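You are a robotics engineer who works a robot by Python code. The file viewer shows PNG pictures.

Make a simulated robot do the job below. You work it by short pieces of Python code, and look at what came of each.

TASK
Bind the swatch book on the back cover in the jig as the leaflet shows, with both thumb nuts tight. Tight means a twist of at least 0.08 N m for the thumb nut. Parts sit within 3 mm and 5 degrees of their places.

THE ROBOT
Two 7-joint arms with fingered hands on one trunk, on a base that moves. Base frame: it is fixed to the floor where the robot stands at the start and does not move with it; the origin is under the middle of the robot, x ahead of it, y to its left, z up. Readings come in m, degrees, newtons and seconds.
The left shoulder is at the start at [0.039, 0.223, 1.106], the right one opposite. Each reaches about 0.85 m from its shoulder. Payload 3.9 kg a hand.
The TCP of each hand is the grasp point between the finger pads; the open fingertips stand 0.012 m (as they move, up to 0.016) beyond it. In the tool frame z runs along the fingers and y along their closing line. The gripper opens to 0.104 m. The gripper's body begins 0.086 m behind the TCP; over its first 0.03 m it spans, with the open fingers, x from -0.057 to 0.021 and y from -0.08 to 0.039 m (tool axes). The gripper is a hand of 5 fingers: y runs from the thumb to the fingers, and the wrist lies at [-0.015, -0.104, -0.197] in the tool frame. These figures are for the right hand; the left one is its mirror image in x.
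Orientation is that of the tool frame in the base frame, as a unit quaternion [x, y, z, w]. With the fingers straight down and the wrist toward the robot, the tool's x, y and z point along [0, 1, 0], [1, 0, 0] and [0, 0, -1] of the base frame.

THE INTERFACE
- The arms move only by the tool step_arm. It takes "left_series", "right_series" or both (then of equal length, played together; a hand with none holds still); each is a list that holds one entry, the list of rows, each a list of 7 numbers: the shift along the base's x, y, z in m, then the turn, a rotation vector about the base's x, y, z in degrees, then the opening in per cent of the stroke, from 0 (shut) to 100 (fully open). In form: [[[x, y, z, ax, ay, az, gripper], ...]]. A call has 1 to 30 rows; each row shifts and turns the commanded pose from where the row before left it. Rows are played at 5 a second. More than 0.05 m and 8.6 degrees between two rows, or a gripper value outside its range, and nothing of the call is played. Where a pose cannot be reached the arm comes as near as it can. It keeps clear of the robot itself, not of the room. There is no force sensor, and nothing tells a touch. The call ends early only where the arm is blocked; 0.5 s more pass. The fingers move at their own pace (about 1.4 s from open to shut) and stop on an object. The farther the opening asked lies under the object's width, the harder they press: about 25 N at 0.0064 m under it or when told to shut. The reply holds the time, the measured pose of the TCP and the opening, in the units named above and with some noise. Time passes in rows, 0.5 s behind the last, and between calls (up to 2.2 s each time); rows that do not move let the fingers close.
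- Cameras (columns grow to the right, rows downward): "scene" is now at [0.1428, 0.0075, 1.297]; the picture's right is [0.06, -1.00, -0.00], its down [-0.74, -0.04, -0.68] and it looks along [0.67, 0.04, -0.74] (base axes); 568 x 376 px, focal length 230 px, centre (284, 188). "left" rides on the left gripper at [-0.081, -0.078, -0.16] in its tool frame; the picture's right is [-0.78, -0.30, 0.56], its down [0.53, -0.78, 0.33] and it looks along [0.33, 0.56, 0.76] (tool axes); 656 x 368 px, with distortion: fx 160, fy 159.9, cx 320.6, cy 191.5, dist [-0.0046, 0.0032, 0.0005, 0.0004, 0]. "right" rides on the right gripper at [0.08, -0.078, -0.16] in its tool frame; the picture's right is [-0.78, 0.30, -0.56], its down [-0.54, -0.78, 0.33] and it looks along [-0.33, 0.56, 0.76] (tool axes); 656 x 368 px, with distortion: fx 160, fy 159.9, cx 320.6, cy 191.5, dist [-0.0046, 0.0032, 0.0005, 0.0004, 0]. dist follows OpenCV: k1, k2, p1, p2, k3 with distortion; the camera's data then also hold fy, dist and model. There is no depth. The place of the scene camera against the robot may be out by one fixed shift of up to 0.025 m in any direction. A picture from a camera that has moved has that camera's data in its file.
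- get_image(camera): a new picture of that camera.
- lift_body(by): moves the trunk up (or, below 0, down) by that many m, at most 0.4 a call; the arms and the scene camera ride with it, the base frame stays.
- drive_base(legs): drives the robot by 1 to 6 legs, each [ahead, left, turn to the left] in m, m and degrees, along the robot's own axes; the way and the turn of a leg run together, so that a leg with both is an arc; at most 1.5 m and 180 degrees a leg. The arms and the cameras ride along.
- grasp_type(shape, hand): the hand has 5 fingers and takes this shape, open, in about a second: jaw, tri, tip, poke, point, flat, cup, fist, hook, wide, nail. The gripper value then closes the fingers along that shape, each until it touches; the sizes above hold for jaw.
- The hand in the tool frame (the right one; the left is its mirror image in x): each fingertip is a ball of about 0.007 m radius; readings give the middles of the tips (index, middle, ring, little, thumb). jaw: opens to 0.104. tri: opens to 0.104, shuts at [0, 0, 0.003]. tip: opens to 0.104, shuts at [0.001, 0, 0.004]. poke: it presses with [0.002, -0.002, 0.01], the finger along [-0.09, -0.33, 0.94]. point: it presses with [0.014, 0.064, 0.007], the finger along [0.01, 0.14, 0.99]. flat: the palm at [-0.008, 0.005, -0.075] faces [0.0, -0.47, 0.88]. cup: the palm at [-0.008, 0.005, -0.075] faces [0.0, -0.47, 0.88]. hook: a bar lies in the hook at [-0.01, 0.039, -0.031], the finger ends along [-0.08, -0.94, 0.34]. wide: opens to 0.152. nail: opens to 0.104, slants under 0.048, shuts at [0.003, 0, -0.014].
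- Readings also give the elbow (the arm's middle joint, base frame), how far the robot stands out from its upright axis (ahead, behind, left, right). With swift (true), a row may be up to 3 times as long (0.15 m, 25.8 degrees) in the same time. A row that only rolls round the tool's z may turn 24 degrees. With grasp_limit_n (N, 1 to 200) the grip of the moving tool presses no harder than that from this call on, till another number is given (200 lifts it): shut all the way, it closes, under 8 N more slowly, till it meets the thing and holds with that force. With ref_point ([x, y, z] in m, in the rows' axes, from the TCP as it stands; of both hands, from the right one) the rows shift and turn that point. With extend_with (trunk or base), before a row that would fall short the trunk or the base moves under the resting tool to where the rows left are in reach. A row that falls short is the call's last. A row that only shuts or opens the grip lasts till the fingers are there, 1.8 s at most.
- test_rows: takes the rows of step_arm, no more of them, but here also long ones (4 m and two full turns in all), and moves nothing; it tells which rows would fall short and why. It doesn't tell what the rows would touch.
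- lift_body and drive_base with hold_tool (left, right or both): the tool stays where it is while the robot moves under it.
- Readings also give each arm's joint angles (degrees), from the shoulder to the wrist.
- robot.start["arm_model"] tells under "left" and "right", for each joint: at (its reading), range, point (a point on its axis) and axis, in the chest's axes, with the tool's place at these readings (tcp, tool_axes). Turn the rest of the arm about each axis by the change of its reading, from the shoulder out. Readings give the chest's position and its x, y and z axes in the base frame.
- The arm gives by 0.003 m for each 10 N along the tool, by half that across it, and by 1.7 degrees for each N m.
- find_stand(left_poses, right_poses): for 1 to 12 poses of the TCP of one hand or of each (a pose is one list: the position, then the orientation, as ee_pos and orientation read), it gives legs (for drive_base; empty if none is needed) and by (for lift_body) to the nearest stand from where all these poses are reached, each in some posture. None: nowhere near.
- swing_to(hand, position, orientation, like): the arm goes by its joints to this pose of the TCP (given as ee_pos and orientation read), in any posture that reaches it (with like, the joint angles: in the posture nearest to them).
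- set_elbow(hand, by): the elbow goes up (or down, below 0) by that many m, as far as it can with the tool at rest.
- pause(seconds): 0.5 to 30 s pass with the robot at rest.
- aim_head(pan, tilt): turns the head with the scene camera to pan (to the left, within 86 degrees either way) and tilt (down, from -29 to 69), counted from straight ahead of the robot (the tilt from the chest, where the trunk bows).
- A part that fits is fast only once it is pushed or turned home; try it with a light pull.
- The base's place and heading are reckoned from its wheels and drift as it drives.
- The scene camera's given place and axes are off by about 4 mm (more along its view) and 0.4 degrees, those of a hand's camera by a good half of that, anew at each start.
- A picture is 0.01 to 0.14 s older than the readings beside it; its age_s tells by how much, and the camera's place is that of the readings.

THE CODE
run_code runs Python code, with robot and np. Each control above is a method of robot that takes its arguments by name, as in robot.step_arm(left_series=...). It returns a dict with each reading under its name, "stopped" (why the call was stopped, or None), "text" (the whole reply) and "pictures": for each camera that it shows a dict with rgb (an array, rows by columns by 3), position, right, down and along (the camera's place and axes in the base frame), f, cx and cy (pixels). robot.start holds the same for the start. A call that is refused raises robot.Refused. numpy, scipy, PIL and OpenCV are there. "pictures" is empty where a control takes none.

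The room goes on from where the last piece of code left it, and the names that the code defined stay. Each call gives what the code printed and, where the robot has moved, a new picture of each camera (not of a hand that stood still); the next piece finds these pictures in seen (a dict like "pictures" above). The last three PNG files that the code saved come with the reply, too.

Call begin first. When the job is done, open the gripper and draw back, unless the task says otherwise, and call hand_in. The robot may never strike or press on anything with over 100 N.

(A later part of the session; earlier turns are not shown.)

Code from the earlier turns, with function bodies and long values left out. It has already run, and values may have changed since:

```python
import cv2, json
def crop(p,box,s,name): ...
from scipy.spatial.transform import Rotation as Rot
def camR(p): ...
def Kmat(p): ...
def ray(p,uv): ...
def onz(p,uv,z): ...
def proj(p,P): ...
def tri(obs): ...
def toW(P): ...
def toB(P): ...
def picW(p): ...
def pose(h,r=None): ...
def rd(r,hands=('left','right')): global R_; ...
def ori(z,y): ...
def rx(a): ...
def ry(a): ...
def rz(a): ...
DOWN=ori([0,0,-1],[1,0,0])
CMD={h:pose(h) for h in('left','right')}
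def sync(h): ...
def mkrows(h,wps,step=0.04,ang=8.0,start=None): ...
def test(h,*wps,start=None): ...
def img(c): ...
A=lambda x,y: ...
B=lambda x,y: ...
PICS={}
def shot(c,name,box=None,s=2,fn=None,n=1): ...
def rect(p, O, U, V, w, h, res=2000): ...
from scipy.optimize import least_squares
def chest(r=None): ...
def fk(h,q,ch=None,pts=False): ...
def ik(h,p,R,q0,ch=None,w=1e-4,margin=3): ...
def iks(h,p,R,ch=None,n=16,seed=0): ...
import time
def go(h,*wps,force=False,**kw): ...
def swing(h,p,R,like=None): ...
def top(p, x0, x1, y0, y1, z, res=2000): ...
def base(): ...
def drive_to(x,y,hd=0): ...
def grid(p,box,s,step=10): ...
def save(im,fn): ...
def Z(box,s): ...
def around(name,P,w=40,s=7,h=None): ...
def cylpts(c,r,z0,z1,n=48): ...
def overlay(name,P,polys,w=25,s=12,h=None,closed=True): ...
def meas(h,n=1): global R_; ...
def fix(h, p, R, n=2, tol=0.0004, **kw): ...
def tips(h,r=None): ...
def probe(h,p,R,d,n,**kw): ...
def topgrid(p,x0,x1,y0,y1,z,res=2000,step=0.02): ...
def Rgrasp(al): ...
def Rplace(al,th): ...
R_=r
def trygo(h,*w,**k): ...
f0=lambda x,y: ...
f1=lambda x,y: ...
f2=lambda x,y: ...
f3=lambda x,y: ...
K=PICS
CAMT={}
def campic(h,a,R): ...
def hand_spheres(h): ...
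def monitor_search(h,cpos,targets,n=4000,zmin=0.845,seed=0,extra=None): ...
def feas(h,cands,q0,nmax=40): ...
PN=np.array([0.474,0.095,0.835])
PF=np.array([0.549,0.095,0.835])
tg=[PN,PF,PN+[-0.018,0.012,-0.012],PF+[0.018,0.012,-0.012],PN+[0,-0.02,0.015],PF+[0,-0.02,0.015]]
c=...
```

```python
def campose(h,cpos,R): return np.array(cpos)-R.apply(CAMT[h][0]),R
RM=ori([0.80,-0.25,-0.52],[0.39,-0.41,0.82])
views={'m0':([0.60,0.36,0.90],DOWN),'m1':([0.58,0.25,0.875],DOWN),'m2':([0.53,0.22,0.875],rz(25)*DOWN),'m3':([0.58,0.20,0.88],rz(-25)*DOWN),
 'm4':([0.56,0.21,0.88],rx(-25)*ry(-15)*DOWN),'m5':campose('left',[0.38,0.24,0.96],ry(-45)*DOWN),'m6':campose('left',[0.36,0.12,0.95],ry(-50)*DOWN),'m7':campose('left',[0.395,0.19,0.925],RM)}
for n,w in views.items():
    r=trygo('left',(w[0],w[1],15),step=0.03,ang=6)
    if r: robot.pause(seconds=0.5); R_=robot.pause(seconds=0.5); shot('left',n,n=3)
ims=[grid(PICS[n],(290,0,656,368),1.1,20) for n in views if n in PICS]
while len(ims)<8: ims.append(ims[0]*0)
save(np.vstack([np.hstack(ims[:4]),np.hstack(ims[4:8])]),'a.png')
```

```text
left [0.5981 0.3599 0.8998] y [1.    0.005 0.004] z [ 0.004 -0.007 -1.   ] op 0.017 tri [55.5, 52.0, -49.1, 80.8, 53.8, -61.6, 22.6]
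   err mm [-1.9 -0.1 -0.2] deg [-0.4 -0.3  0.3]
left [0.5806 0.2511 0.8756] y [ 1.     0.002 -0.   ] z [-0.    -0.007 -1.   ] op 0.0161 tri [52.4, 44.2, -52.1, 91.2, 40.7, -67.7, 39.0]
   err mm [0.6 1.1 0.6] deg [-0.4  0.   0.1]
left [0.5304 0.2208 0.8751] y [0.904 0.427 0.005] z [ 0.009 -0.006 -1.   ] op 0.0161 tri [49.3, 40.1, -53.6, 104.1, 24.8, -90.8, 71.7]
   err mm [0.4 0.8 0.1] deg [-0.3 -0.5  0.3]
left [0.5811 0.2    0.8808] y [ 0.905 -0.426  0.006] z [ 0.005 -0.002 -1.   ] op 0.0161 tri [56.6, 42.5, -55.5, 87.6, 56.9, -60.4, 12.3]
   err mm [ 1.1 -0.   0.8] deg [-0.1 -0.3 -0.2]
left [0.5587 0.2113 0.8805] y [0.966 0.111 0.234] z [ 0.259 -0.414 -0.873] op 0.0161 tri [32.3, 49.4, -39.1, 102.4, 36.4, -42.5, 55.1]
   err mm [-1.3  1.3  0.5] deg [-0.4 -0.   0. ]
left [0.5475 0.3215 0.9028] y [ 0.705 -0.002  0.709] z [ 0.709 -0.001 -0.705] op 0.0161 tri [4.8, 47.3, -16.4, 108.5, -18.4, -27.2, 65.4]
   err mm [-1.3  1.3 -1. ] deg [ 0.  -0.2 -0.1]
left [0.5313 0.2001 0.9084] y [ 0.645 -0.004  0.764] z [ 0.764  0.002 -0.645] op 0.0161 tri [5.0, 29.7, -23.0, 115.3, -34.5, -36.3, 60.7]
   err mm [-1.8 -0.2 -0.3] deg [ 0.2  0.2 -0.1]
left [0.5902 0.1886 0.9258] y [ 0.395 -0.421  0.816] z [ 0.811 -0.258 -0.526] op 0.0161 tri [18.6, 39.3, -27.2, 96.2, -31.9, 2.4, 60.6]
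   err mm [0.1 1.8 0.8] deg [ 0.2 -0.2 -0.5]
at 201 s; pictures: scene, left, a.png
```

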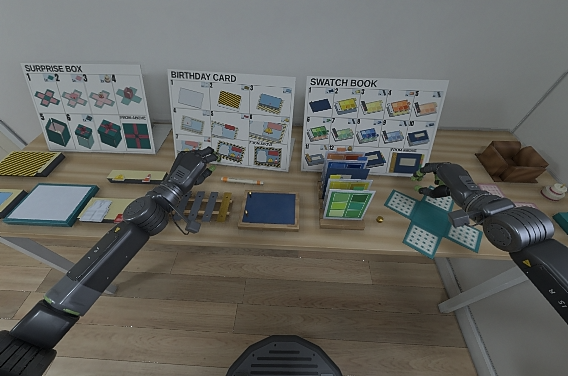

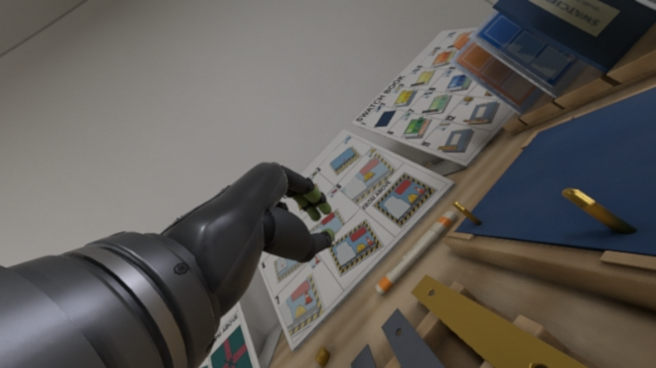

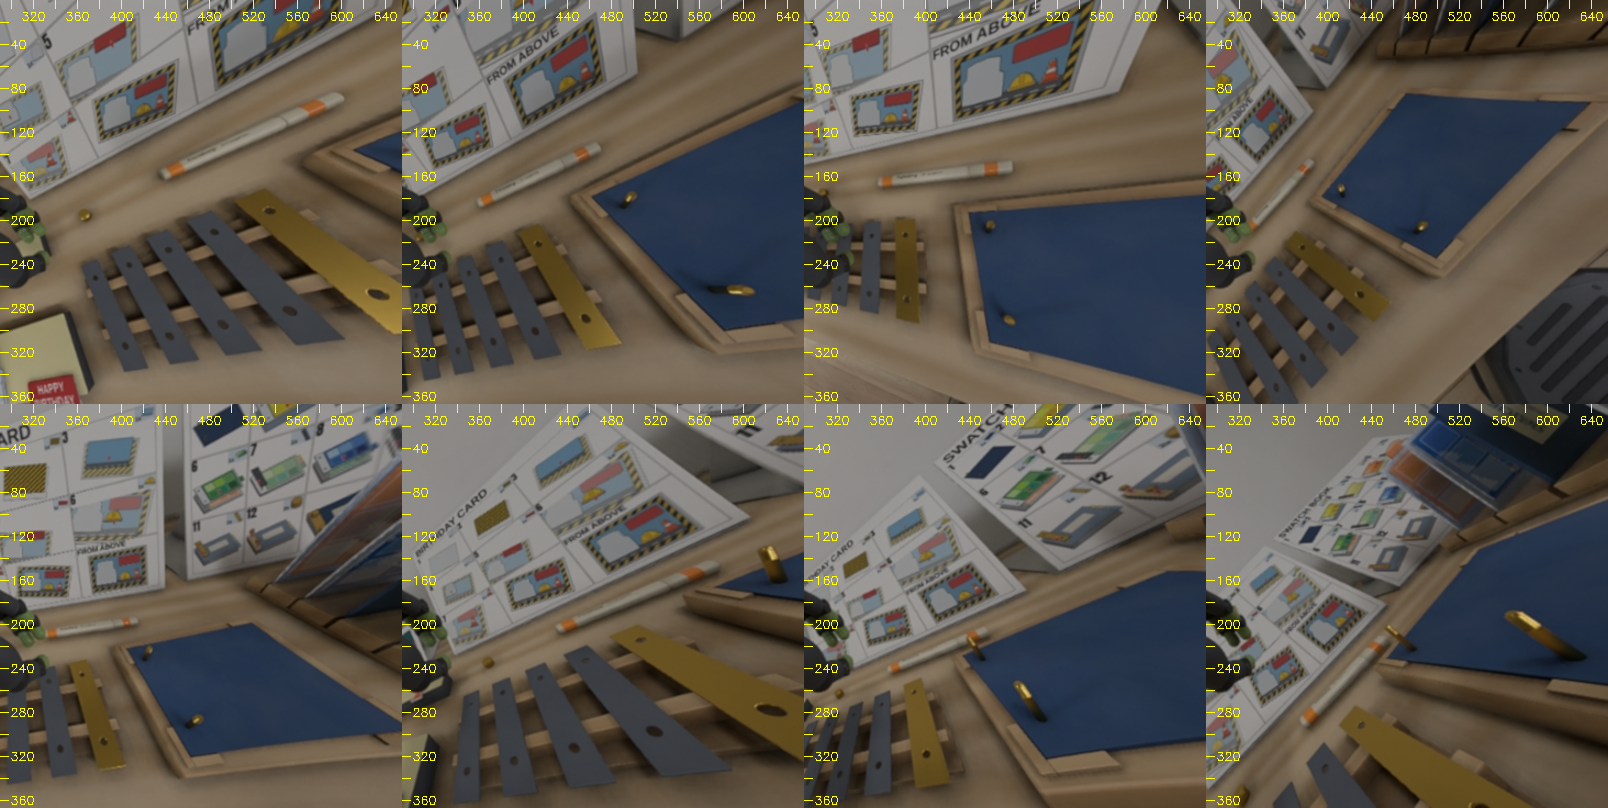

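```python
def mm(i,x,y): return (290+(x-402*(i%4))/1.1-.5,(y-404*(i//4))/1.1-.5)
def T(obs): return tri([(K['m%d'%i],mm(i,x,y)) for i,x,y in obs])
for n,o in dict(brassF=[(0,269,210),(1,538,244),(2,907,236),(3,1306,247),(4,82,675),(5,640,638),(6,916,695)],
 brassN=[(0,378,293),(1,585,318),(2,906,299),(3,1360,295),(4,104,742),(5,770,709),(6,926,754)],
 covFL=[(0,353,148),(1,592,197),(2,968,213),(3,1323,196),(4,127,648),(6,965,656),(7,1390,658)],
 covNL=[(1,725,330),(2,990,342),(3,1435,256),(4,190,757),(6,1046,758)],
 covFR=[(3,1405,95),(4,252,623),(6,1168,572)],
 postFtop=[(1,631,196),(2,989,225),(3,1341,187),(4,149,649),(5,767,549),(6,972,636),(7,1392,629)],
 postNtop=[(1,749,290),(2,1010,321),(3,1423,225),(4,198,718),(6,1020,685),(7,1514,616)],
 postNbase=[(6,1040,717),(7,1574,656)],s1N=[(0,125,310),(5,470,770)],s1F=[(0,96,277),(5,473,706)]).items(): print(n,*T(o))
```

```text
brassF [0.5475 0.1657 0.8172] [array([-0.6,  1.6]), array([ 0.7, -0.2]), array([-0.3,  0. ]), array([-1.2,  0.7]), array([ 1.2, -0.6]), array([1.2, 2.2]), array([-0.1, -2.3])]
brassN [0.4771 0.1701 0.819 ] [array([-3. ,  1.6]), array([-0.6, -0.1]), array([0.9, 1. ]), array([1.5, 0.2]), array([-0. , -1.3]), array([-3.7, -0.8]), array([-0.1, -1.6])]
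covFL [0.5656 0.1    0.8216] [array([-3.5,  2.4]), array([-0.9, -0.7]), array([1.9, 0.1]), array([0.2, 0.7]), array([0.4, 0.1]), array([-0.4, -0.1]), array([-1.1, -1.5])]
covNL [0.4537 0.106  0.8223] [array([-4.1, -2. ]), array([-0. , -0.4]), array([2.4, 2. ]), array([ 1., -1.]), array([ 0.3, -0.2])]
covFR [ 0.5593 -0.052   0.8205] [array([ 1.2, -0.1]), array([-0.9, -0.8]), array([0. , 0.5])]
postFtop [0.544  0.0898 0.8483] [array([-0.8, -0.7]), array([ 1.8, -0.3]), array([1.2, 0.5]), array([ 0.9, -1.3]), array([-1.5,  1.6]), array([-1.7,  3.4]), array([-1.2, -2.4])]
postNtop [0.4735 0.0934 0.8485] [array([-9.1, -1.5]), array([-0.1, -0.4]), array([1.5, 0.2]), array([ 1.2, -0.8]), array([-1.1,  1. ]), array([ 3.5, -3.4])]
postNbase [0.4762 0.0927 0.8206] [array([0.5, 0.7]), array([-2. , -0.6])]
s1N [0.5062 0.3402 0.7975] [array([-5.1,  9.6]), array([10.2, -9.2])]
s1F [0.5579 0.3382 0.8139] [array([-0.,  0.]), array([ 0., -0.])]
at 201 s; pictures: none, as the robot has not moved
```

```python
from scipy.ndimage import map_coordinates, gaussian_filter
def fproj(p,P):
    Q=(np.asarray(P)-p['position'])@camR(p); z=np.maximum(Q[:,2],1e-3); x=Q[:,0]/z;y=Q[:,1]/z
    if 'dist' in p:
        k1,k2,p1,p2,_=p['dist']; r2=np.minimum(x*x+y*y,9); f=1+k1*r2+k2*r2*r2
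        x,y=x*f+2*p1*x*y+p2*(r2+2*x*x), y*f+p1*(r2+2*y*y)+2*p2*x*y
    return np.stack([p['f']*x+p['cx'],p.get('fy',p['f'])*y+p['cy']],1)
def adj(p,d):
    # d: shift (camera axes, m) and turn (camera axes, rad)
    q=dict(p); C=camR(p); q['position']=p['position']+C@d[:3]; C=C@Rot.from_rotvec(d[3:6]).as_matrix(); q['right'],q['down'],q['along']=C.T; return q
HM=np.zeros((368,656),np.uint8); cv2.fillPoly(HM,[np.array([(0,260),(150,228),(250,155),(290,158),(338,195),(345,250),(300,275),(260,268),(225,330),(200,368),(0,368)])],1)
def handmask(p,cam):
    return HM if cam=='left' else (np.roll(HM[:,::-1],-14,1)|np.pad(HM[:,::-1][:,-14:],((0,0),(642,0))) if cam=='right' else np.zeros(p['rgb'].shape[:2],np.uint8))
def edges(p,P,Tn,rng=3.0,mask=None,thr=4.0,sig=1.0):
    uv=fproj(p,P); t=fproj(p,P+Tn*2e-4)-uv; t/=np.linalg.norm(t,axis=1,keepdims=True)+1e-12; n=np.stack([-t[:,1],t[:,0]],1)
    H,W=p['rgb'].shape[:2]
    ok=(uv[:,0]>4)&(uv[:,0]<W-5)&(uv[:,1]>4)&(uv[:,1]<H-5)&(((P-p['position'])@p['along'])>0.02)
    if mask is not None: ok&=mask[np.clip(uv[:,1].astype(int),0,H-1),np.clip(uv[:,0].astype(int),0,W-1)]==0
    s=np.arange(-rng-1,rng+1.01,0.25); im=p['rgb'].astype(np.float32)
    prof=0
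    for o in(-0.8,0,0.8):
        X=uv[:,None]+n[:,None]*s[None,:,None]+t[:,None]*o
        prof=prof+cv2.remap(im,X[...,0].astype(np.float32),X[...,1].astype(np.float32),cv2.INTER_CUBIC,borderMode=cv2.BORDER_REPLICATE)/3
    g=np.linalg.norm(gaussian_filter(prof,(0,sig*2,0),order=(0,1,0),mode='nearest'),axis=2)*4
    gi=g[:,4:-4]; ss=s[4:-4]; k=np.argmax(gi*np.exp(-0.25*(ss/rng)**2),1); i=np.arange(len(P))
    for _ in range(3):
        k=np.where(g[i,k+5]>g[i,k+4],np.minimum(k+1,len(ss)-1),np.where(g[i,k+3]>g[i,k+4],np.maximum(k-1,0),k))
    a,b,c=g[i,k+3],g[i,k+4],g[i,k+5]; off=ss[k]+0.25*np.clip(0.5*(a-c)/(a-2*b+c-1e-9),-1,1)
    ok&=(k>0)&(k<len(ss)-1)&(b>thr)
    return uv+n*off[:,None],n,ok,b
def seg(A,B,n,m=0.06):
    A=np.array(A,float);B=np.array(B,float);t=np.linspace(m,1-m,n)[:,None]; return A+(B-A)*t,np.tile((B-A)/np.linalg.norm(B-A),(n,1))
def circ(c,r,n,U=(1,0,0),V=(0,1,0)):
    a=np.arange(n)*2*np.pi/n; U=np.array(U);V=np.array(V); return np.array(c)+r*(np.cos(a)[:,None]*U+np.sin(a)[:,None]*V),-np.sin(a)[:,None]*U+np.cos(a)[:,None]*V
def cat(L): return np.vstack([l[0] for l in L]),np.vstack([l[1] for l in L])
def plate(c,M,L,W,th,cam,nl=14,nw=5):
    # top-face centre c, axes M (cols: length, width, normal); silhouette edges as seen from cam
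    out=[]; 
    for (a,b,nrm,n) in(((-1,-1),(1,-1),(0,-1),nl),((1,-1),(1,1),(1,0),nw),((1,1),(-1,1),(0,1),nl),((-1,1),(-1,-1),(-1,0),nw)):
        A=c+M[:,0]*a[0]*L/2+M[:,1]*a[1]*W/2; B=c+M[:,0]*b[0]*L/2+M[:,1]*b[1]*W/2; N=M[:,0]*nrm[0]+M[:,1]*nrm[1]
        dz=-M[:,2]*th*(N@(cam-A)>0); out.append(seg(A+dz,B+dz,n,0.1))
    return out
def postsil(c,r,z0,z1,cam,n=6):
    d=np.array([cam[0]-c[0],cam[1]-c[1],0]); d/=np.linalg.norm(d); s=np.array([-d[1],d[0],0])*r
    return [seg([c[0],c[1],z0]+k*s,[c[0],c[1],z1]+k*s,n,0) for k in(-1,1)]
def draw(p,P,box,s,F=None,ok=None,gain=1.0):
    q=dict(p); q['rgb']=np.clip(p['rgb'].astype(np.float32)*gain,0,255).astype(np.uint8)
    im=grid(q,box,s,10 if s>3 else 20)
    for u in fproj(p,P):
        if np.abs(u).max()<2000: cv2.circle(im,tuple((((u-box[:2])+.5)*s*4).round().astype(int)),5,(255,0,0),-1,cv2.LINE_AA,2)
    if F is not None:
        for u in F[ok]: cv2.circle(im,tuple((((u-box[:2])+.5)*s*4).round().astype(int)),4,(0,255,0),-1,cv2.LINE_AA,2)
    return im
# scene model
m0=dict(cx=0.5085,cy=0.0265,cz=0.8215,cyaw=-2.7,cL=0.11,cW=0.152,hs=0.0715,pm=0.012,pr=0.0028,sz=0.818,sL=0.11,sW=0.024,hr=0.0032,st=0.001)
for i in range(5): m0.update({f's{i}x':0.512+0.0022*i,f's{i}y':0.168+0.043*i,f's{i}a':-2.7})
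def scene_model(m,cam):
    M=rz(m['cyaw']).as_matrix(); c=np.array([m['cx'],m['cy'],m['cz']]); L=[]
    L+=plate(c,M,m['cL'],m['cW'],0.0,cam,14,16)
    for k in(-1,1):
        pc=c+M@[k*m['hs']/2,m['cW']/2-m['pm'],0]; L+=postsil(pc,m['pr'],m['cz']+0.006,m['cz']+0.019,cam)
    for i in range(5):
        M=rz(m[f's{i}a']).as_matrix(); c=np.array([m[f's{i}x'],m[f's{i}y'],m['sz']])
        L+=plate(c,M,m['sL'],m['sW'],m['st'],cam,10,4)
        for k in(-1,1): L.append(circ(c+M[:,0]*k*m['hs']/2-[0,0,m['st']/2],m['hr'],8))
    return cat(L)
ims=[draw(K[n],scene_model(m0,K[n]['position'])[0],(290,80,656,368),2.1,gain=1.4) for n in('m0','m1','m4','m7')]
save(np.vstack([np.hstack(ims[:2]),np.hstack(ims[2:])]),'a.png')
```

```text
at 201 s; pictures: a.png
```

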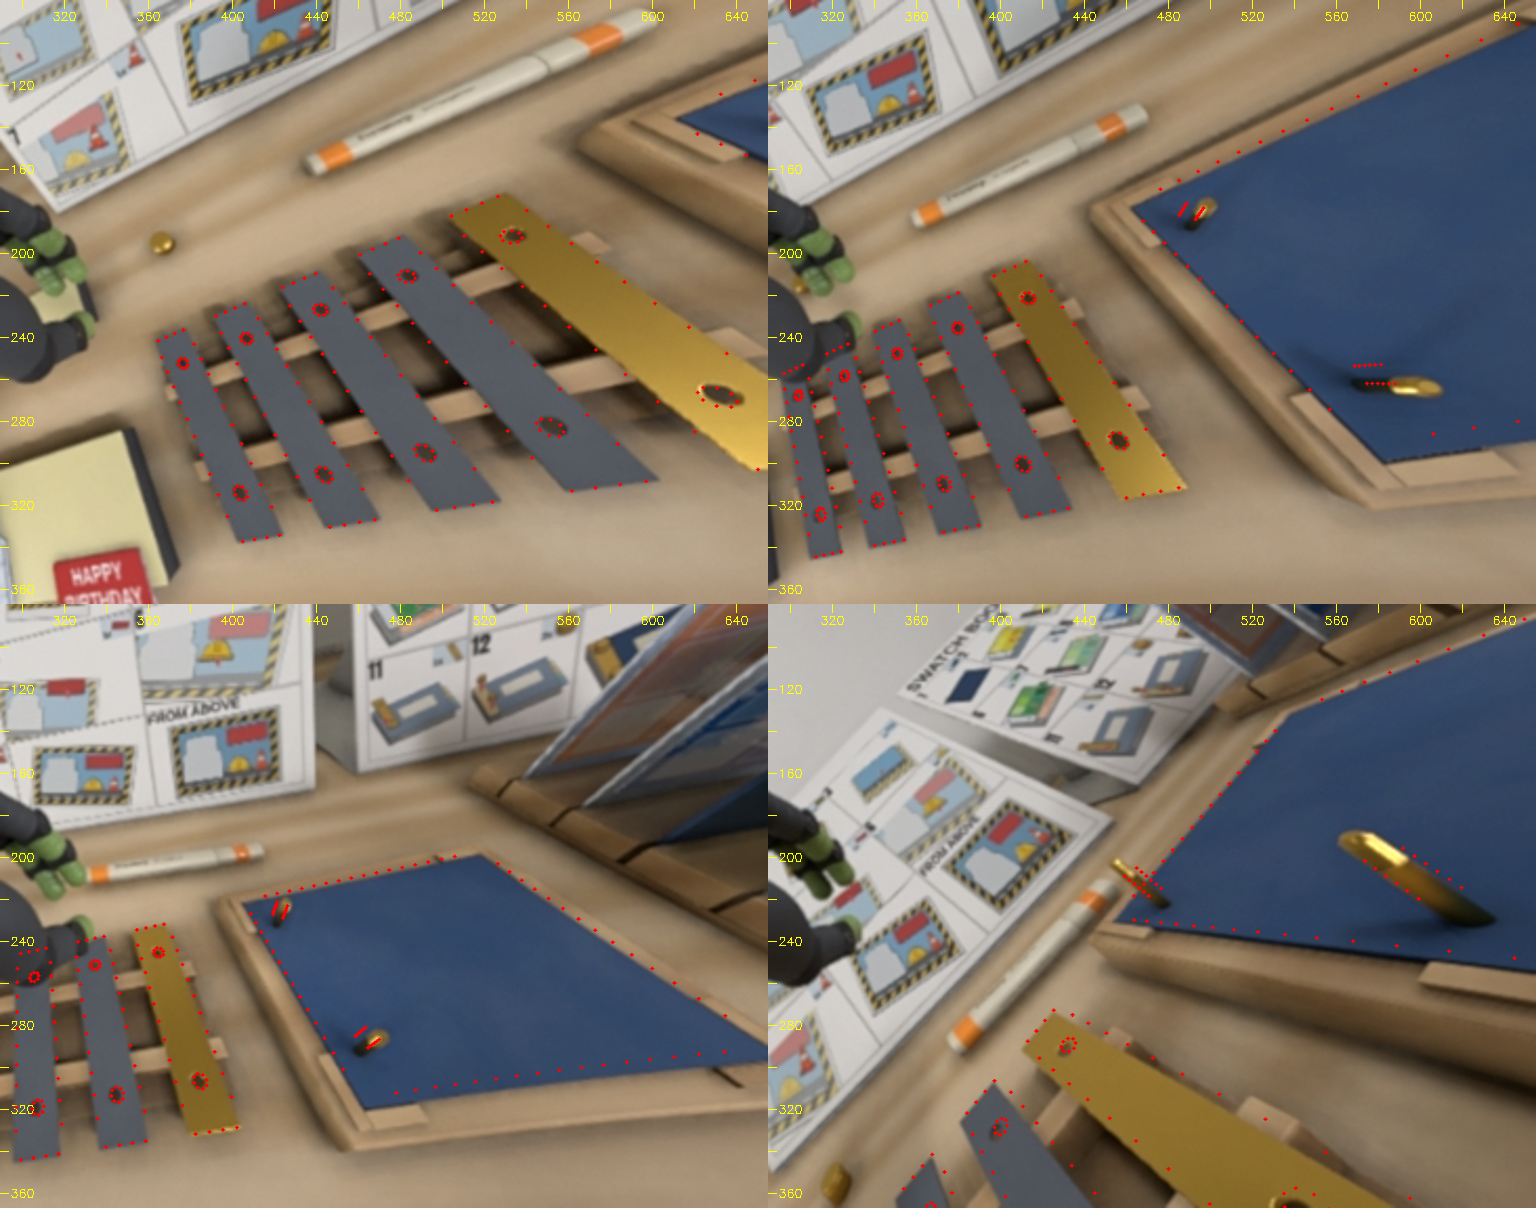

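```python
from scipy.sparse import lil_matrix
m0['cx']=0.506; m0['ct']=0.002
def scene_model(m,cam):
    M=rz(m['cyaw']).as_matrix(); c=np.array([m['cx'],m['cy'],m['cz']]); L=[]
    pl=plate(c,M,m['cL'],m['cW'],m['ct'],cam,14,16)
    L+=[(a[3:-3],b[3:-3]) for a,b in pl]
    for k in(-1,1):
        pc=c+M@[k*m['hs']/2,m['cW']/2-m['pm'],0]; L+=postsil(pc,m['pr'],m['cz']+0.007,m['cz']+0.018,cam)
    for i in range(5):
        M=rz(m[f's{i}a']).as_matrix(); c=np.array([m[f's{i}x'],m[f's{i}y'],m['sz']+(m.get('bz',0) if i==0 else 0)])
        L+=plate(c,M,m['sL'],m['sW'],m['st'],cam,10,4)
        for k in(-1,1): L.append(circ(c+M[:,0]*k*m['hs']/2-[0,0,m['st']/2],m['hr'],8))
    return cat(L)
m0['bz']=0.0
def BA(names,cam,m,free,he,dv,rngs=(5,3,2,2),sp=0.0006,sr=0.002,fithe=True):
    m=dict(m); scale={k:(1.0 if k.endswith(('a','yaw')) else 0.001) for k in free}
    for rng in rngs:
        obs=[]
        for j,n in enumerate(names):
            p=adj(adj(K[n],he),dv[j]); P,Tn=scene_model(m,p['position']); obs.append(edges(p,P,Tn,rng,handmask(p,cam)))
        x0=np.r_[[m[k]/scale[k] for k in free],he*1000,dv.ravel()*1000]; nf=len(free)
        def f(x):
            mm_=dict(m); mm_.update({k:x[i]*scale[k] for i,k in enumerate(free)}); h=x[nf:nf+6]/1000; d=x[nf+6:].reshape(-1,6)/1000; out=[]
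            for j,n in enumerate(names):
                p=adj(adj(K[n],h),d[j]); P,_=scene_model(mm_,K[n]['position']); F,N,ok,_=obs[j]
                e=((fproj(p,P)-F)*N).sum(1)[ok]/0.5; out.append(np.sign(e)*np.sqrt(np.log1p(e*e)))
            return np.concatenate(out+[(d/[sp,sp,sp,sr,sr,sr]).ravel()*2,h/np.array([.003]*3+[.005]*3)*2 if fithe else (h-he)*1e6])
        s=least_squares(f,x0,max_nfev=8,diff_step=None,x_scale=1.0); x=s.x
        m.update({k:x[i]*scale[k] for i,k in enumerate(free)}); he=x[nf:nf+6]/1000; dv=x[nf+6:].reshape(-1,6)/1000
        print(rng,'n',len(s.fun),'med',np.median(np.abs(s.fun)).round(2))
    return m,he,dv
names=['m%d'%i for i in range(8)]+['n9','t1']
t=time.time()
m1,heL,dvL=BA(names,'left',m0,[k for k in m0 if k not in('ct',)],np.zeros(6),np.zeros((len(names),6)),rngs=(5,3,2))
print(time.time()-t); print({k:round(float(v),4) for k,v in m1.items()}); print(heL*1000); print((dvL*1000).round(1))
```

```text
5 n 1997 med 0.36
3 n 2010 med 0.32
2 n 2001 med 0.31
70.11633014678955
{'cx': 0.5072, 'cy': 0.0279, 'cz': 0.8232, 'cyaw': -2.7399, 'cL': 0.11, 'cW': 0.1503, 'hs': 0.07, 'pm': 0.012, 'pr': 0.0023, 'sz': 0.8184, 'sL': 0.1096, 'sW': 0.024, 'hr': 0.003, 'st': 0.0002, 's0x': 0.5137, 's0y': 0.1669, 's0a': -2.66, 's1x': 0.5157, 's1y': 0.2096, 's1a': -2.6859, 's2x': 0.5178, 's2y': 0.2525, 's2a': -2.7131, 's3x': 0.5198, 's3y': 0.2953, 's3a': -2.7419, 's4x': 0.5219, 's4y': 0.3381, 's4a': -2.7546, 'ct': 0.002, 'bz': -0.0005}
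[ 1.5106 -1.2582  3.5872 -1.1642  4.4882 -2.3511]
[[-0.3  0.2 -0.1 -1.1 -0.5 -0. ]
 [-0.5 -0.3  0.  -0.  -1.2 -0.4]
 [ 0.2  0.4 -0.2 -1.   0.5  0.5]
 [ 0.3  0.3  0.3  0.1  0.7 -0.1]
 [-0.4 -0.4 -0.2  0.6 -0.5 -0.1]
 [-0.2  0.  -0.5 -0.   0.3  1. ]
 [ 0.6  0.8  1.  -1.   0.6 -1.3]
 [ 0.4 -1.  -0.1  1.4  0.7 -0.5]
 [-0.  -0.  -0.1  0.4  0.3  0.4]
 [ 0.  -0.1  0.1  0.5 -0.1  0.3]]
at 201 s; pictures: none, as the robot has not moved
```

```python
HE={'left':heL,'right':np.zeros(6),'scene':np.zeros(6)}
JM=rz(m1['cyaw']).as_matrix(); JC=np.array([m1['cx'],m1['cy'],m1['cz']])
PN=JC+JM@[-0.035,0.063,0]; PF=JC+JM@[0.035,0.063,0]; print(PN,PF)
def postmodel(c,cam,r=0.0025,h=0.026,ht=0.007,rt=0.0012):
    z=c[2]; L=postsil(c,r,z,z+h-ht,cam,10)+[circ(c,r,16),circ(c+[0,0,h-ht],r,16),circ(c+[0,0,h],rt,10)]; return cat(L)
ims=[]
for j,n,c,w in((7,'m7',PN,42),(6,'m6',PN,28),(5,'m5',PF,28)):
    p=adj(adj(K[n],heL),dvL[j]); uv=fproj(p,[c+[0,0,0.013]])[0].astype(int); box=(uv[0]-w,uv[1]-w,uv[0]+w,uv[1]+w)
    ims.append(np.vstack([draw(p,postmodel(c,p['position'])[0],box,504/(2*w),gain=1.8),draw(p,np.array([c]),box,504/(2*w),gain=1.8)]))
save(np.hstack(ims),'a.png')
```

```text
[0.4753 0.0925 0.8232] [0.5452 0.0891 0.8232]
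at 201 s; pictures: a.png
```

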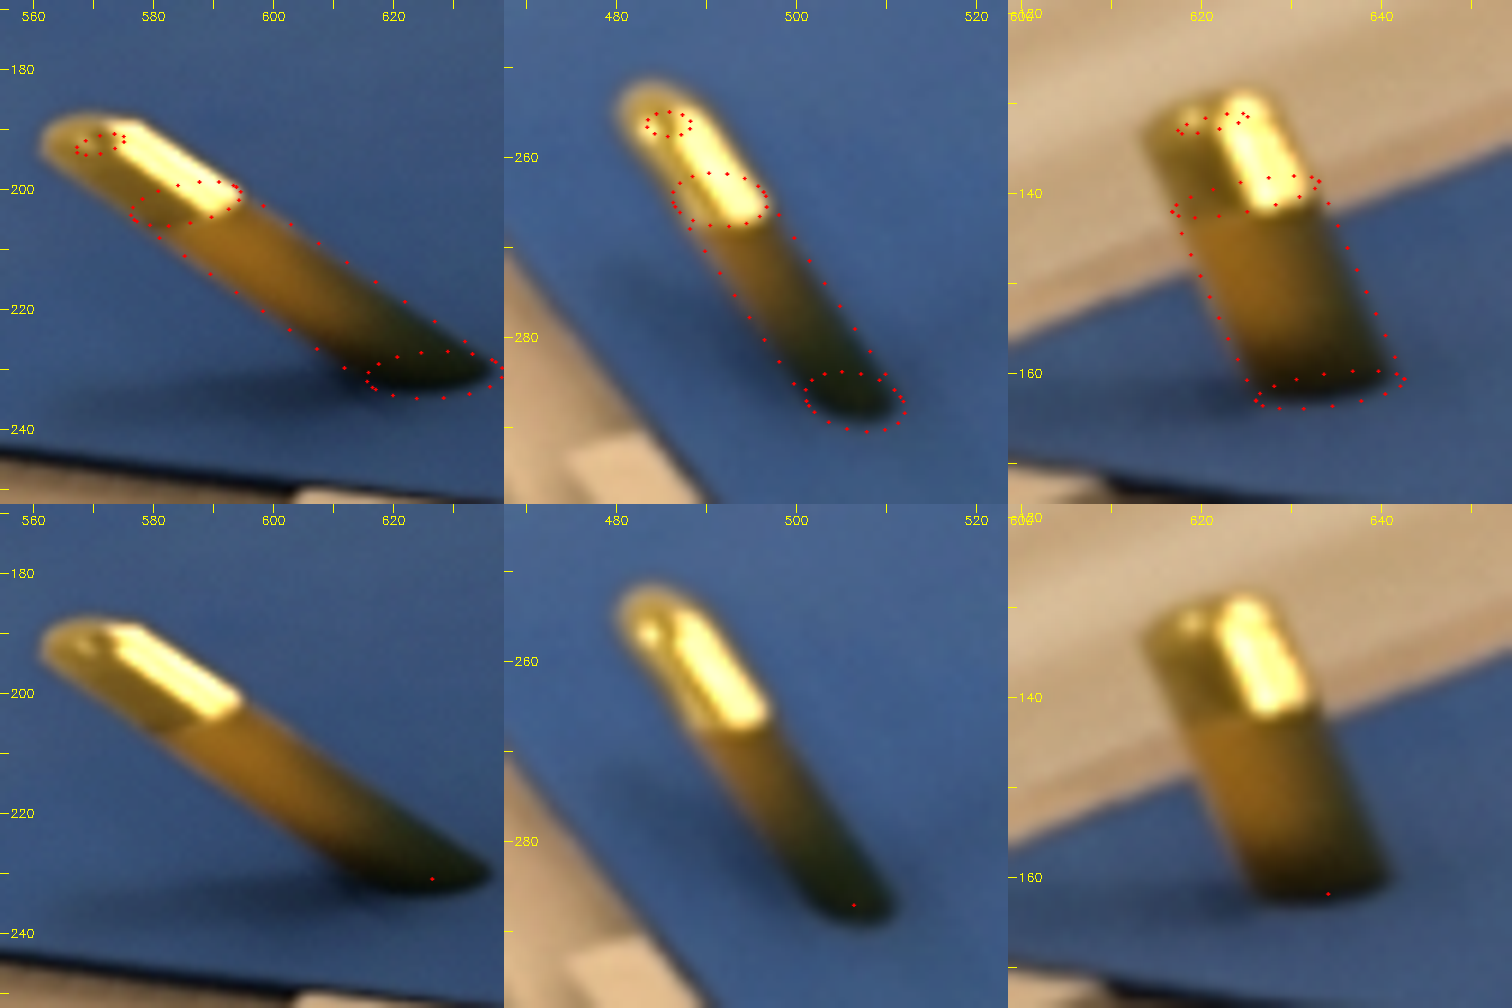

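```python
LPARK=(np.array([0.52,0.44,0.96]),ry(-30)*DOWN)
r=go('left',([0.56,0.28,0.96],ry(-45)*DOWN),LPARK)
r=go('right',([0.50,-0.33,1.03],ry(-20)*Rgrasp(20)),([0.52,-0.03,1.03],Rgrasp(10)))
RM2=ori([0.80,0.25,-0.52],[0.39,0.41,0.82])
views={'q0':([0.55,-0.02,0.90],DOWN),'q1':([0.55,0.06,0.89],Rgrasp(30)),'q2':([0.52,0.03,0.89],rz(-25)*DOWN),'q3':([0.55,0.0,0.91],ry(-45)*DOWN),'q4':([0.56,0.04,0.90],rz(25)*ry(-42)*DOWN),'q5':campose('right',[0.385,0.02,0.935],RM2)}
for n,w in views.items():
    r=trygo('right',(w[0],w[1],10),step=0.03,ang=6)
    if r: R_=robot.pause(seconds=1); shot('right',n,n=3); print(toW(r['right_elbow']))
ims=[grid(PICS[n],(0,0,366,368),1.4,20) for n in views if n in PICS]
while len(ims)<6: ims.append(ims[0]*0)
save(np.vstack([np.hstack(ims[:3]),np.hstack(ims[3:6])]),'a.png')
```

```text
left [0.5196 0.4401 0.9594] y [ 0.864 -0.002  0.503] z [ 0.503 -0.003 -0.864] op 0.0161 tri [14.5, 85.3, -28.8, 107.1, 19.3, -20.7, 67.8]
   err mm [-0.4  0.1 -0.6] deg [-0.1 -0.2 -0.2]
right [ 0.5188 -0.03    1.031 ] y [ 1.     0.002 -0.001] z [-0.001  0.176 -0.984] op 0.0096 tri [69.0, 19.2, -54.3, 103.4, -139.6, 97.3, -115.0]
   err mm [-1.2 -0.   1. ] deg [0.1 0.  0.1]
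right [ 0.5499 -0.0198  0.9012] y [ 1.     0.    -0.005] z [-0.005 -0.003 -1.   ] op 0.0096 tri [65.1, 15.5, -69.8, 89.8, -149.7, 85.8, -115.2]
   err mm [-0.1  0.2  1.2] deg [-0.2  0.3  0. ]
[ 0.3104 -0.3031  1.0493]
right [0.5498 0.0606 0.8902] y [1.    0.003 0.003] z [ 0.001  0.496 -0.868] op 0.0096 tri [54.6, 15.4, -62.4, 88.9, -148.7, 61.2, -106.3]
   err mm [-0.2  0.6  0.2] deg [-0.2 -0.2  0.2]
[ 0.2852 -0.3045  1.0029]
right [0.5209 0.0317 0.8908] y [ 0.909 -0.418  0.003] z [ 0.003 -0.001 -1.   ] op 0.0096 tri [75.8, 3.3, -87.5, 82.1, -142.3, 97.3, -79.0]
   err mm [0.9 1.7 0.8] deg [-0.1 -0.1  0.3]
[ 0.3361 -0.2323  1.0991]
right [0.5493 0.0007 0.9097] y [0.708 0.002 0.706] z [ 0.706  0.003 -0.708] op 0.0096 tri [101.9, -6.5, -144.9, 100.1, -164.8, 88.3, -32.6]
   err mm [-0.7  0.7 -0.3] deg [0.  0.1 0.2]
[ 0.3439 -0.1831  1.2298]
NOT MOVED: right hand would fall short: row 1, 2, 3, 4, 5 (row 1: joint 3, 5 at its end (1 is at the shoulder); short by 0.004 m and 3.0 degrees; another posture of the arm reaches the last pose; with extend_with the robot looks for a place from which the rows are in reach)
NOT MOVED: right hand would fall short: row 1, 2, 3, 4, 5, 6 (row 1: joint 3, 5 at its end (1 is at the shoulder); short by 0.005 m and 4.0 degrees; another posture of the arm reaches the last pose; with extend_with the robot looks for a place from which the rows are in reach)
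at 218 s; pictures: scene, right, left, a.png
```

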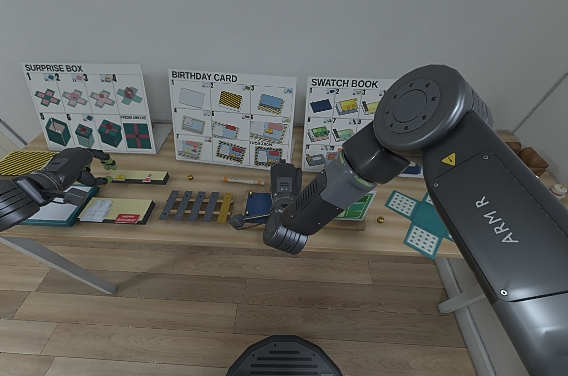

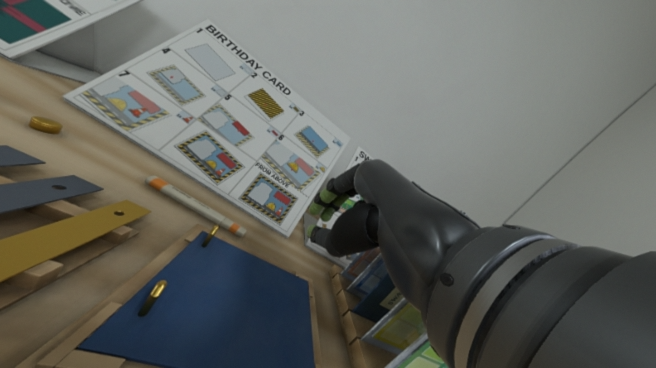

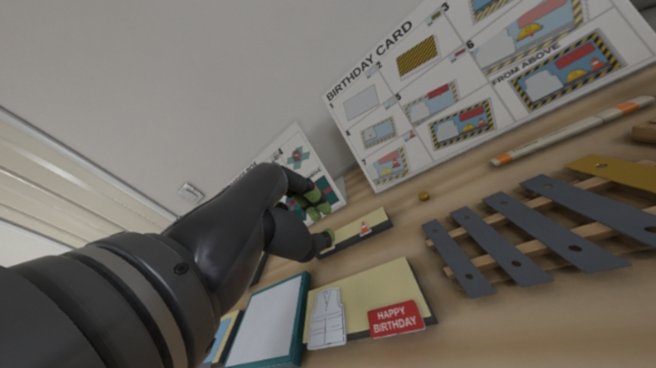

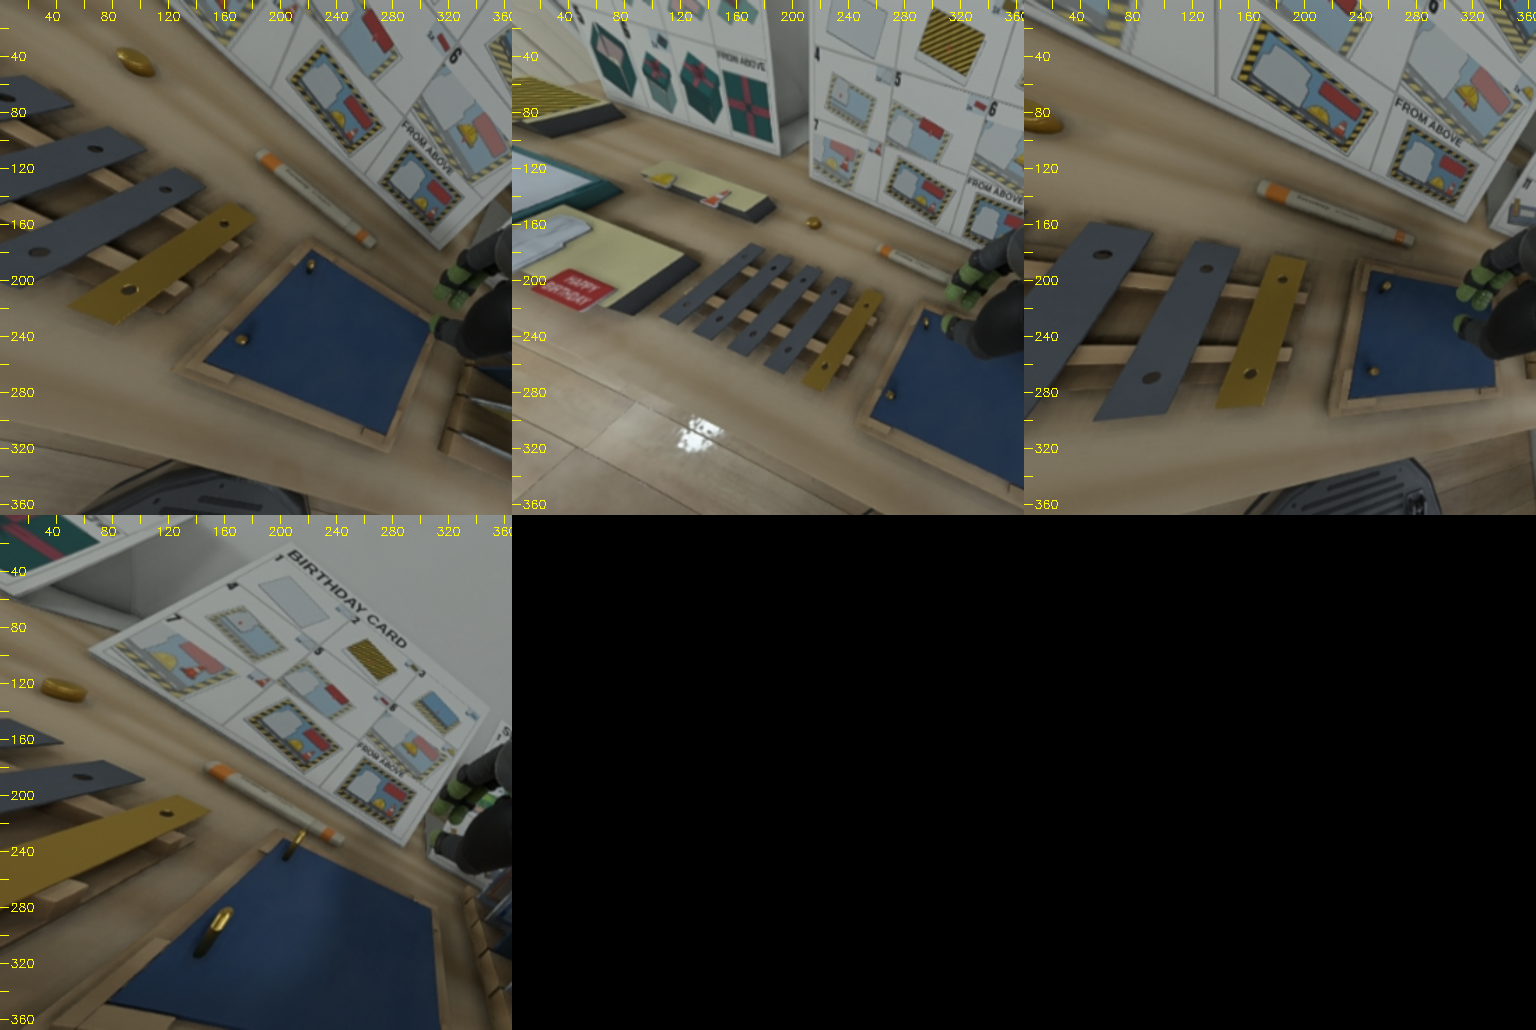

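```python
r=go('right',([0.54,0.0,0.93],DOWN),([0.52,-0.02,0.98],Rgrasp(20)))
r=robot.set_elbow(hand='right',by=-0.15); rd(r,('right',)); print(toW(r['right_elbow']))
namesR=['q0','q1','q2','q3']
m1r,heR,dvR=BA(namesR,'right',m1,[],np.zeros(6),np.zeros((4,6)),rngs=(6,4,2,2))
print(heR*1000); print((dvR*1000).round(1)); HE['right']=heR
ims=[]
for j,n in enumerate(namesR):
    p=adj(adj(K[n],heR),dvR[j]); ims.append(draw(p,scene_model(m1,p['position'])[0],(0,80,366,368),2.1,gain=1.6))
save(np.vstack([np.hstack(ims[:2]),np.hstack(ims[2:])]),'a.png')
```

```text
right [ 0.5206 -0.0192  0.9803] y [1.    0.001 0.   ] z [-0.     0.344 -0.939] op 0.0096 tri [103.7, 28.7, -110.8, 105.0, -123.6, 50.4, -79.9]
   err mm [0.6 0.8 0.3] deg [ 0.1 -0.   0.1]
right [ 0.5203 -0.0189  0.9805] y [1.    0.003 0.005] z [ 0.003  0.342 -0.94 ] op 0.0096 tri [72.3, 29.1, -71.0, 105.1, -134.5, 74.2, -101.0]
[ 0.3014 -0.3785  1.0973]
6 n 712 med 0.36
4 n 722 med 0.33
2 n 723 med 0.31
2 n 724 med 0.31
[ 0.3443  1.9373  1.2747 -1.6184 -0.3397  0.1212]
[[-0.2  0.6  0.1 -1.1 -0.2 -0.6]
 [ 0.1 -0.4  0.1  1.2  0.5  0.6]
 [ 0.2 -0.   0.1 -0.   0.4  0. ]
 [-0.1 -0.  -0.3 -0.3 -0.7  0. ]]
at 222 s; pictures: scene, right, a.png
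```

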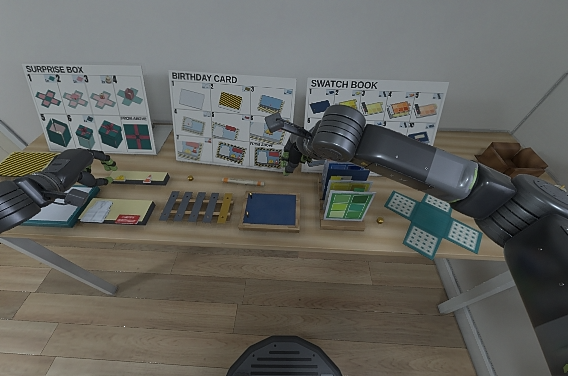

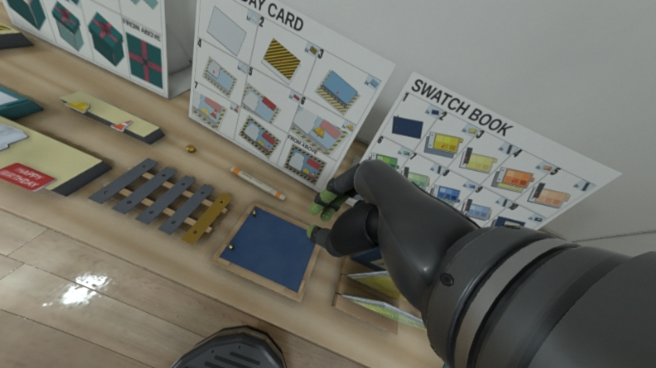

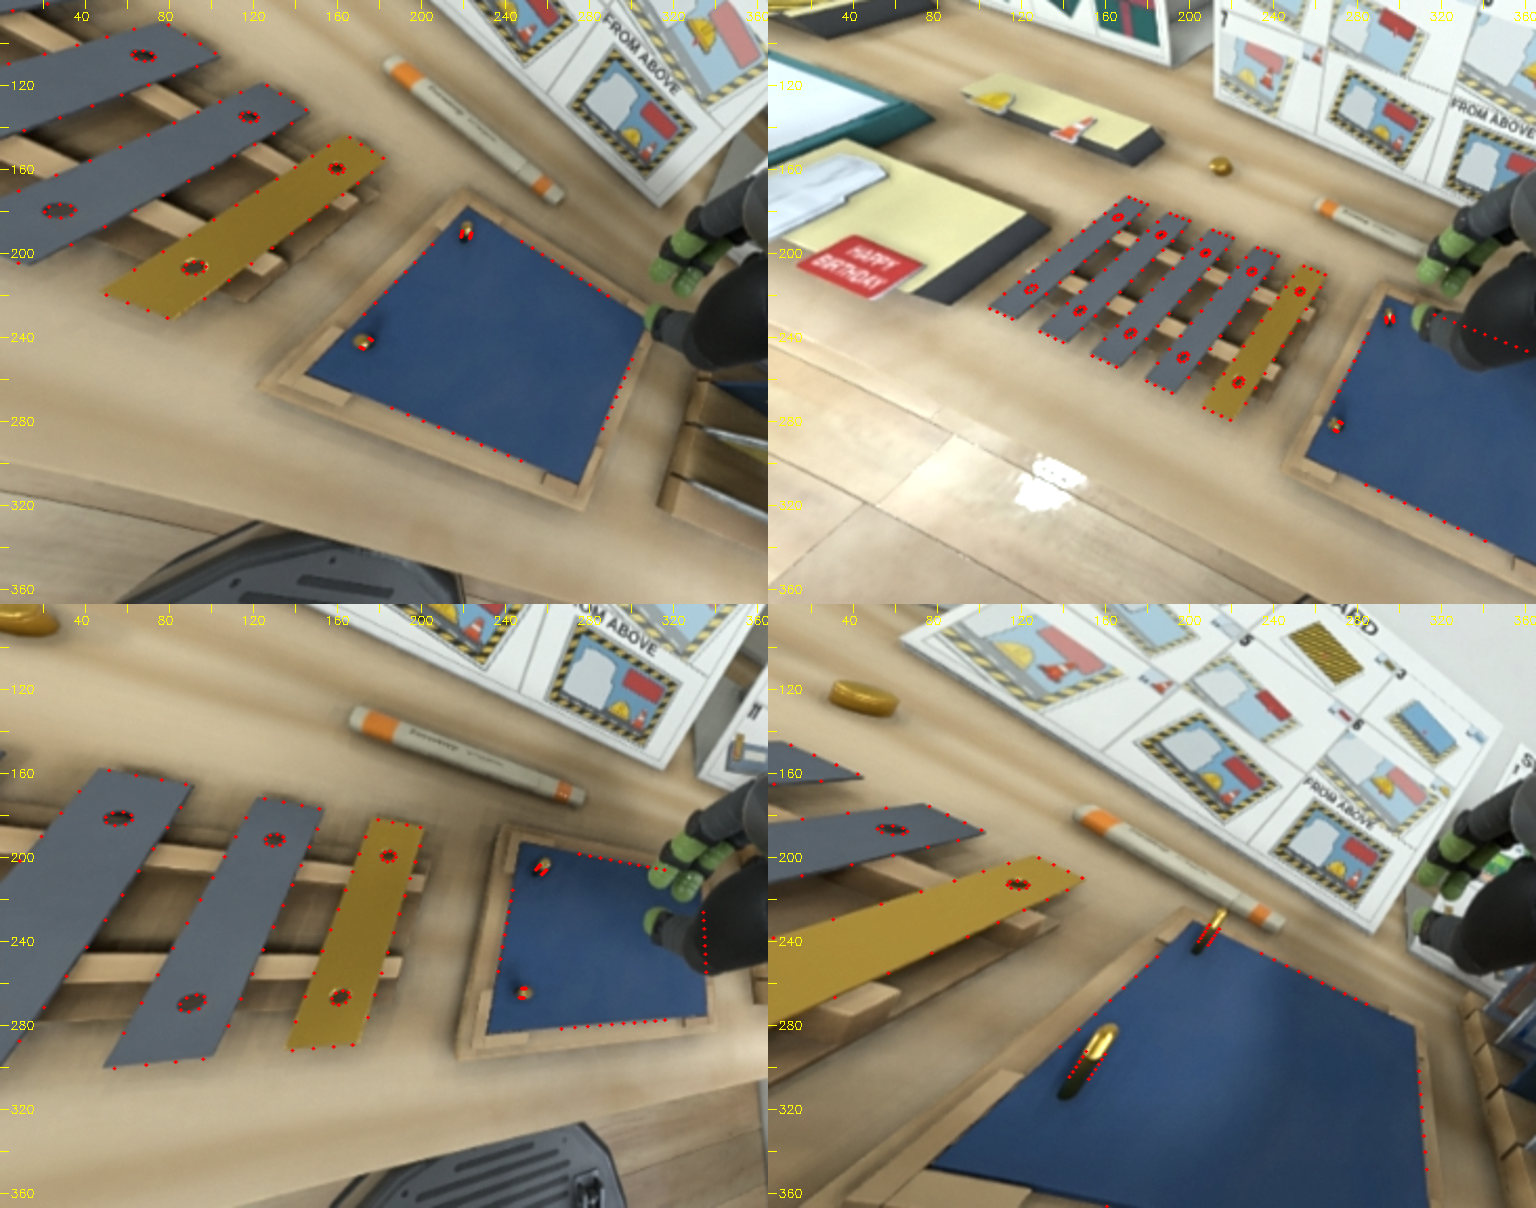

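```python
_img=img
def img(c): return adj(_img(c),HE[c])
for h in('left','right'):
    t_,M_=CAMT[h]; CAMT[h]=(t_+M_@HE[h][:3],M_@Rot.from_rotvec(HE[h][3:]).as_matrix())
RAW=set(K.keys())
BOX={'rack':([0.457,-0.243,0.8],[0.612,-0.122,0.972]),'table':([0.39,-1,0.7],[1.0,1.05,0.802]),'jig':([0.44,-0.06,0.8],[0.575,0.117,0.823]),'posts':([0.472,0.085,0.8],[0.549,0.096,0.851]),'strips':([0.455,0.14,0.8],[0.58,0.365,0.819]),'block':([0.44,0.39,0.8],[0.68,0.62,0.83])}
def boxd(P,b):
    lo,hi=np.array(b); d=np.maximum(lo-P,P-hi); return np.linalg.norm(np.maximum(d,0),axis=-1)+np.minimum(d.max(-1),0)
def clear(h,*wps,start=None,extra=None,skip=(),other=None):
    p0,R0=start or CMD[h]; S=hand_spheres(h)
    if extra is not None: S=np.vstack([S,extra])
    best={}
    for wi,w in enumerate(wps):
        p=np.array(w[0],float) if w[0] is not None else p0; R=w[1] if w[1] is not None else R0; rv=(R*R0.inv()).as_rotvec()
        for t in np.linspace(0,1,13)[1:]:
            C=p0+(p-p0)*t+(Rot.from_rotvec(rv*t)*R0).apply(S[:,:3]); D={k:boxd(C,b)-S[:,3] for k,b in BOX.items() if k not in skip}
            D['leaflets']=((0.655+0.55*(C[:,2]-0.8)-C[:,0])*0.876-S[:,3])+np.maximum(0,C[:,2]-1.1)*2+np.maximum(0,C[:,1])*0.17
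            if other is not None:
                o='left' if h=='right' else 'right'; So=hand_spheres(o); Co=other[0]+other[1].apply(So[:,:3])
                D['hand']=(np.linalg.norm(C[:,None]-Co[None],axis=2)-S[:,3,None]-So[None,:,3]).min(1)
            for k,d in D.items():
                if d.min()<best.get(k,(9,))[0]: best[k]=(round(float(d.min()),3),wi,int(d.argmin()))
        p0,R0=p,R
    print('clear',{k:v for k,v in best.items() if v[0]<0.04}); return best
JR=rz(m1['cyaw'])
MON=campose('left',[0.39,0.195,0.935],RM)
w=[([0.46,-0.02,1.03],JR*Rplace(45,25)),([0.462,-0.032,0.885],JR*Rplace(45,10))]
clear('right',*w,other=MON); test('right',*w)
wl=[([0.56,0.28,0.96],ry(-45)*DOWN),MON]; clear('left',*wl)
```

```text
clear {'rack': (0.03, 0, 2), 'table': (0.038, 1, 2), 'jig': (0.023, 1, 1)}
every row is in reach
right fingertips at the last pose, as now bent (base frame): [[0.56, 0.016, 0.874], [0.544, 0.023, 0.872], [0.504, -0.021, 0.896], [0.491, -0.023, 0.896], [0.55, 0.022, 0.898]]
clear {}
at 222 s; pictures: scene
```

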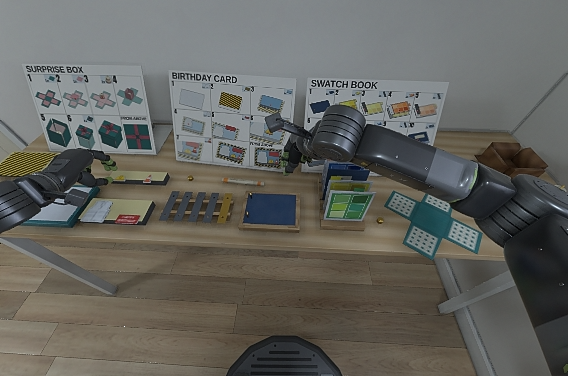

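```python
r=go('right',*w,step=0.03,ang=6); print(toW(r['right_elbow']), r['right_fingertips'])
r=go('left',*wl,step=0.03,ang=6)
R_=robot.pause(seconds=1); shot('left','e0',n=3); shot('scene','e0s',n=3)
save(grid(K['e0s'],(230,130,430,300),6),'a.png')
```

```text
right [ 0.4622 -0.0298  0.8861] y [-0.003 -0.173 -0.985] z [ 0.741  0.661 -0.118] op 0.0096 tri [38.2, 35.9, -65.7, 119.5, -159.9, 61.4, 30.1]
   err mm [0.2 2.2 1.1] deg [ 0.  -0.3 -0.1]
[ 0.1933 -0.4121  0.9774] [[0.0078, 0.0122, 0.0037], [-0.0087, 0.0116, 0.0033], [-0.0252, -0.0062, -0.0547], [-0.0362, -0.0077, -0.0623], [0.0003, -0.0127, 0.0029]]
left [0.5813 0.1944 0.9344] y [ 0.397 -0.416  0.818] z [ 0.812 -0.257 -0.525] op 0.0161 tri [17.0, 40.8, -26.4, 98.3, -31.9, 1.8, 61.5]
   err mm [-0.5  0.2 -0.3] deg [-0.  -0.2 -0.2]
at 232 s; pictures: scene, right, left, a.png
```

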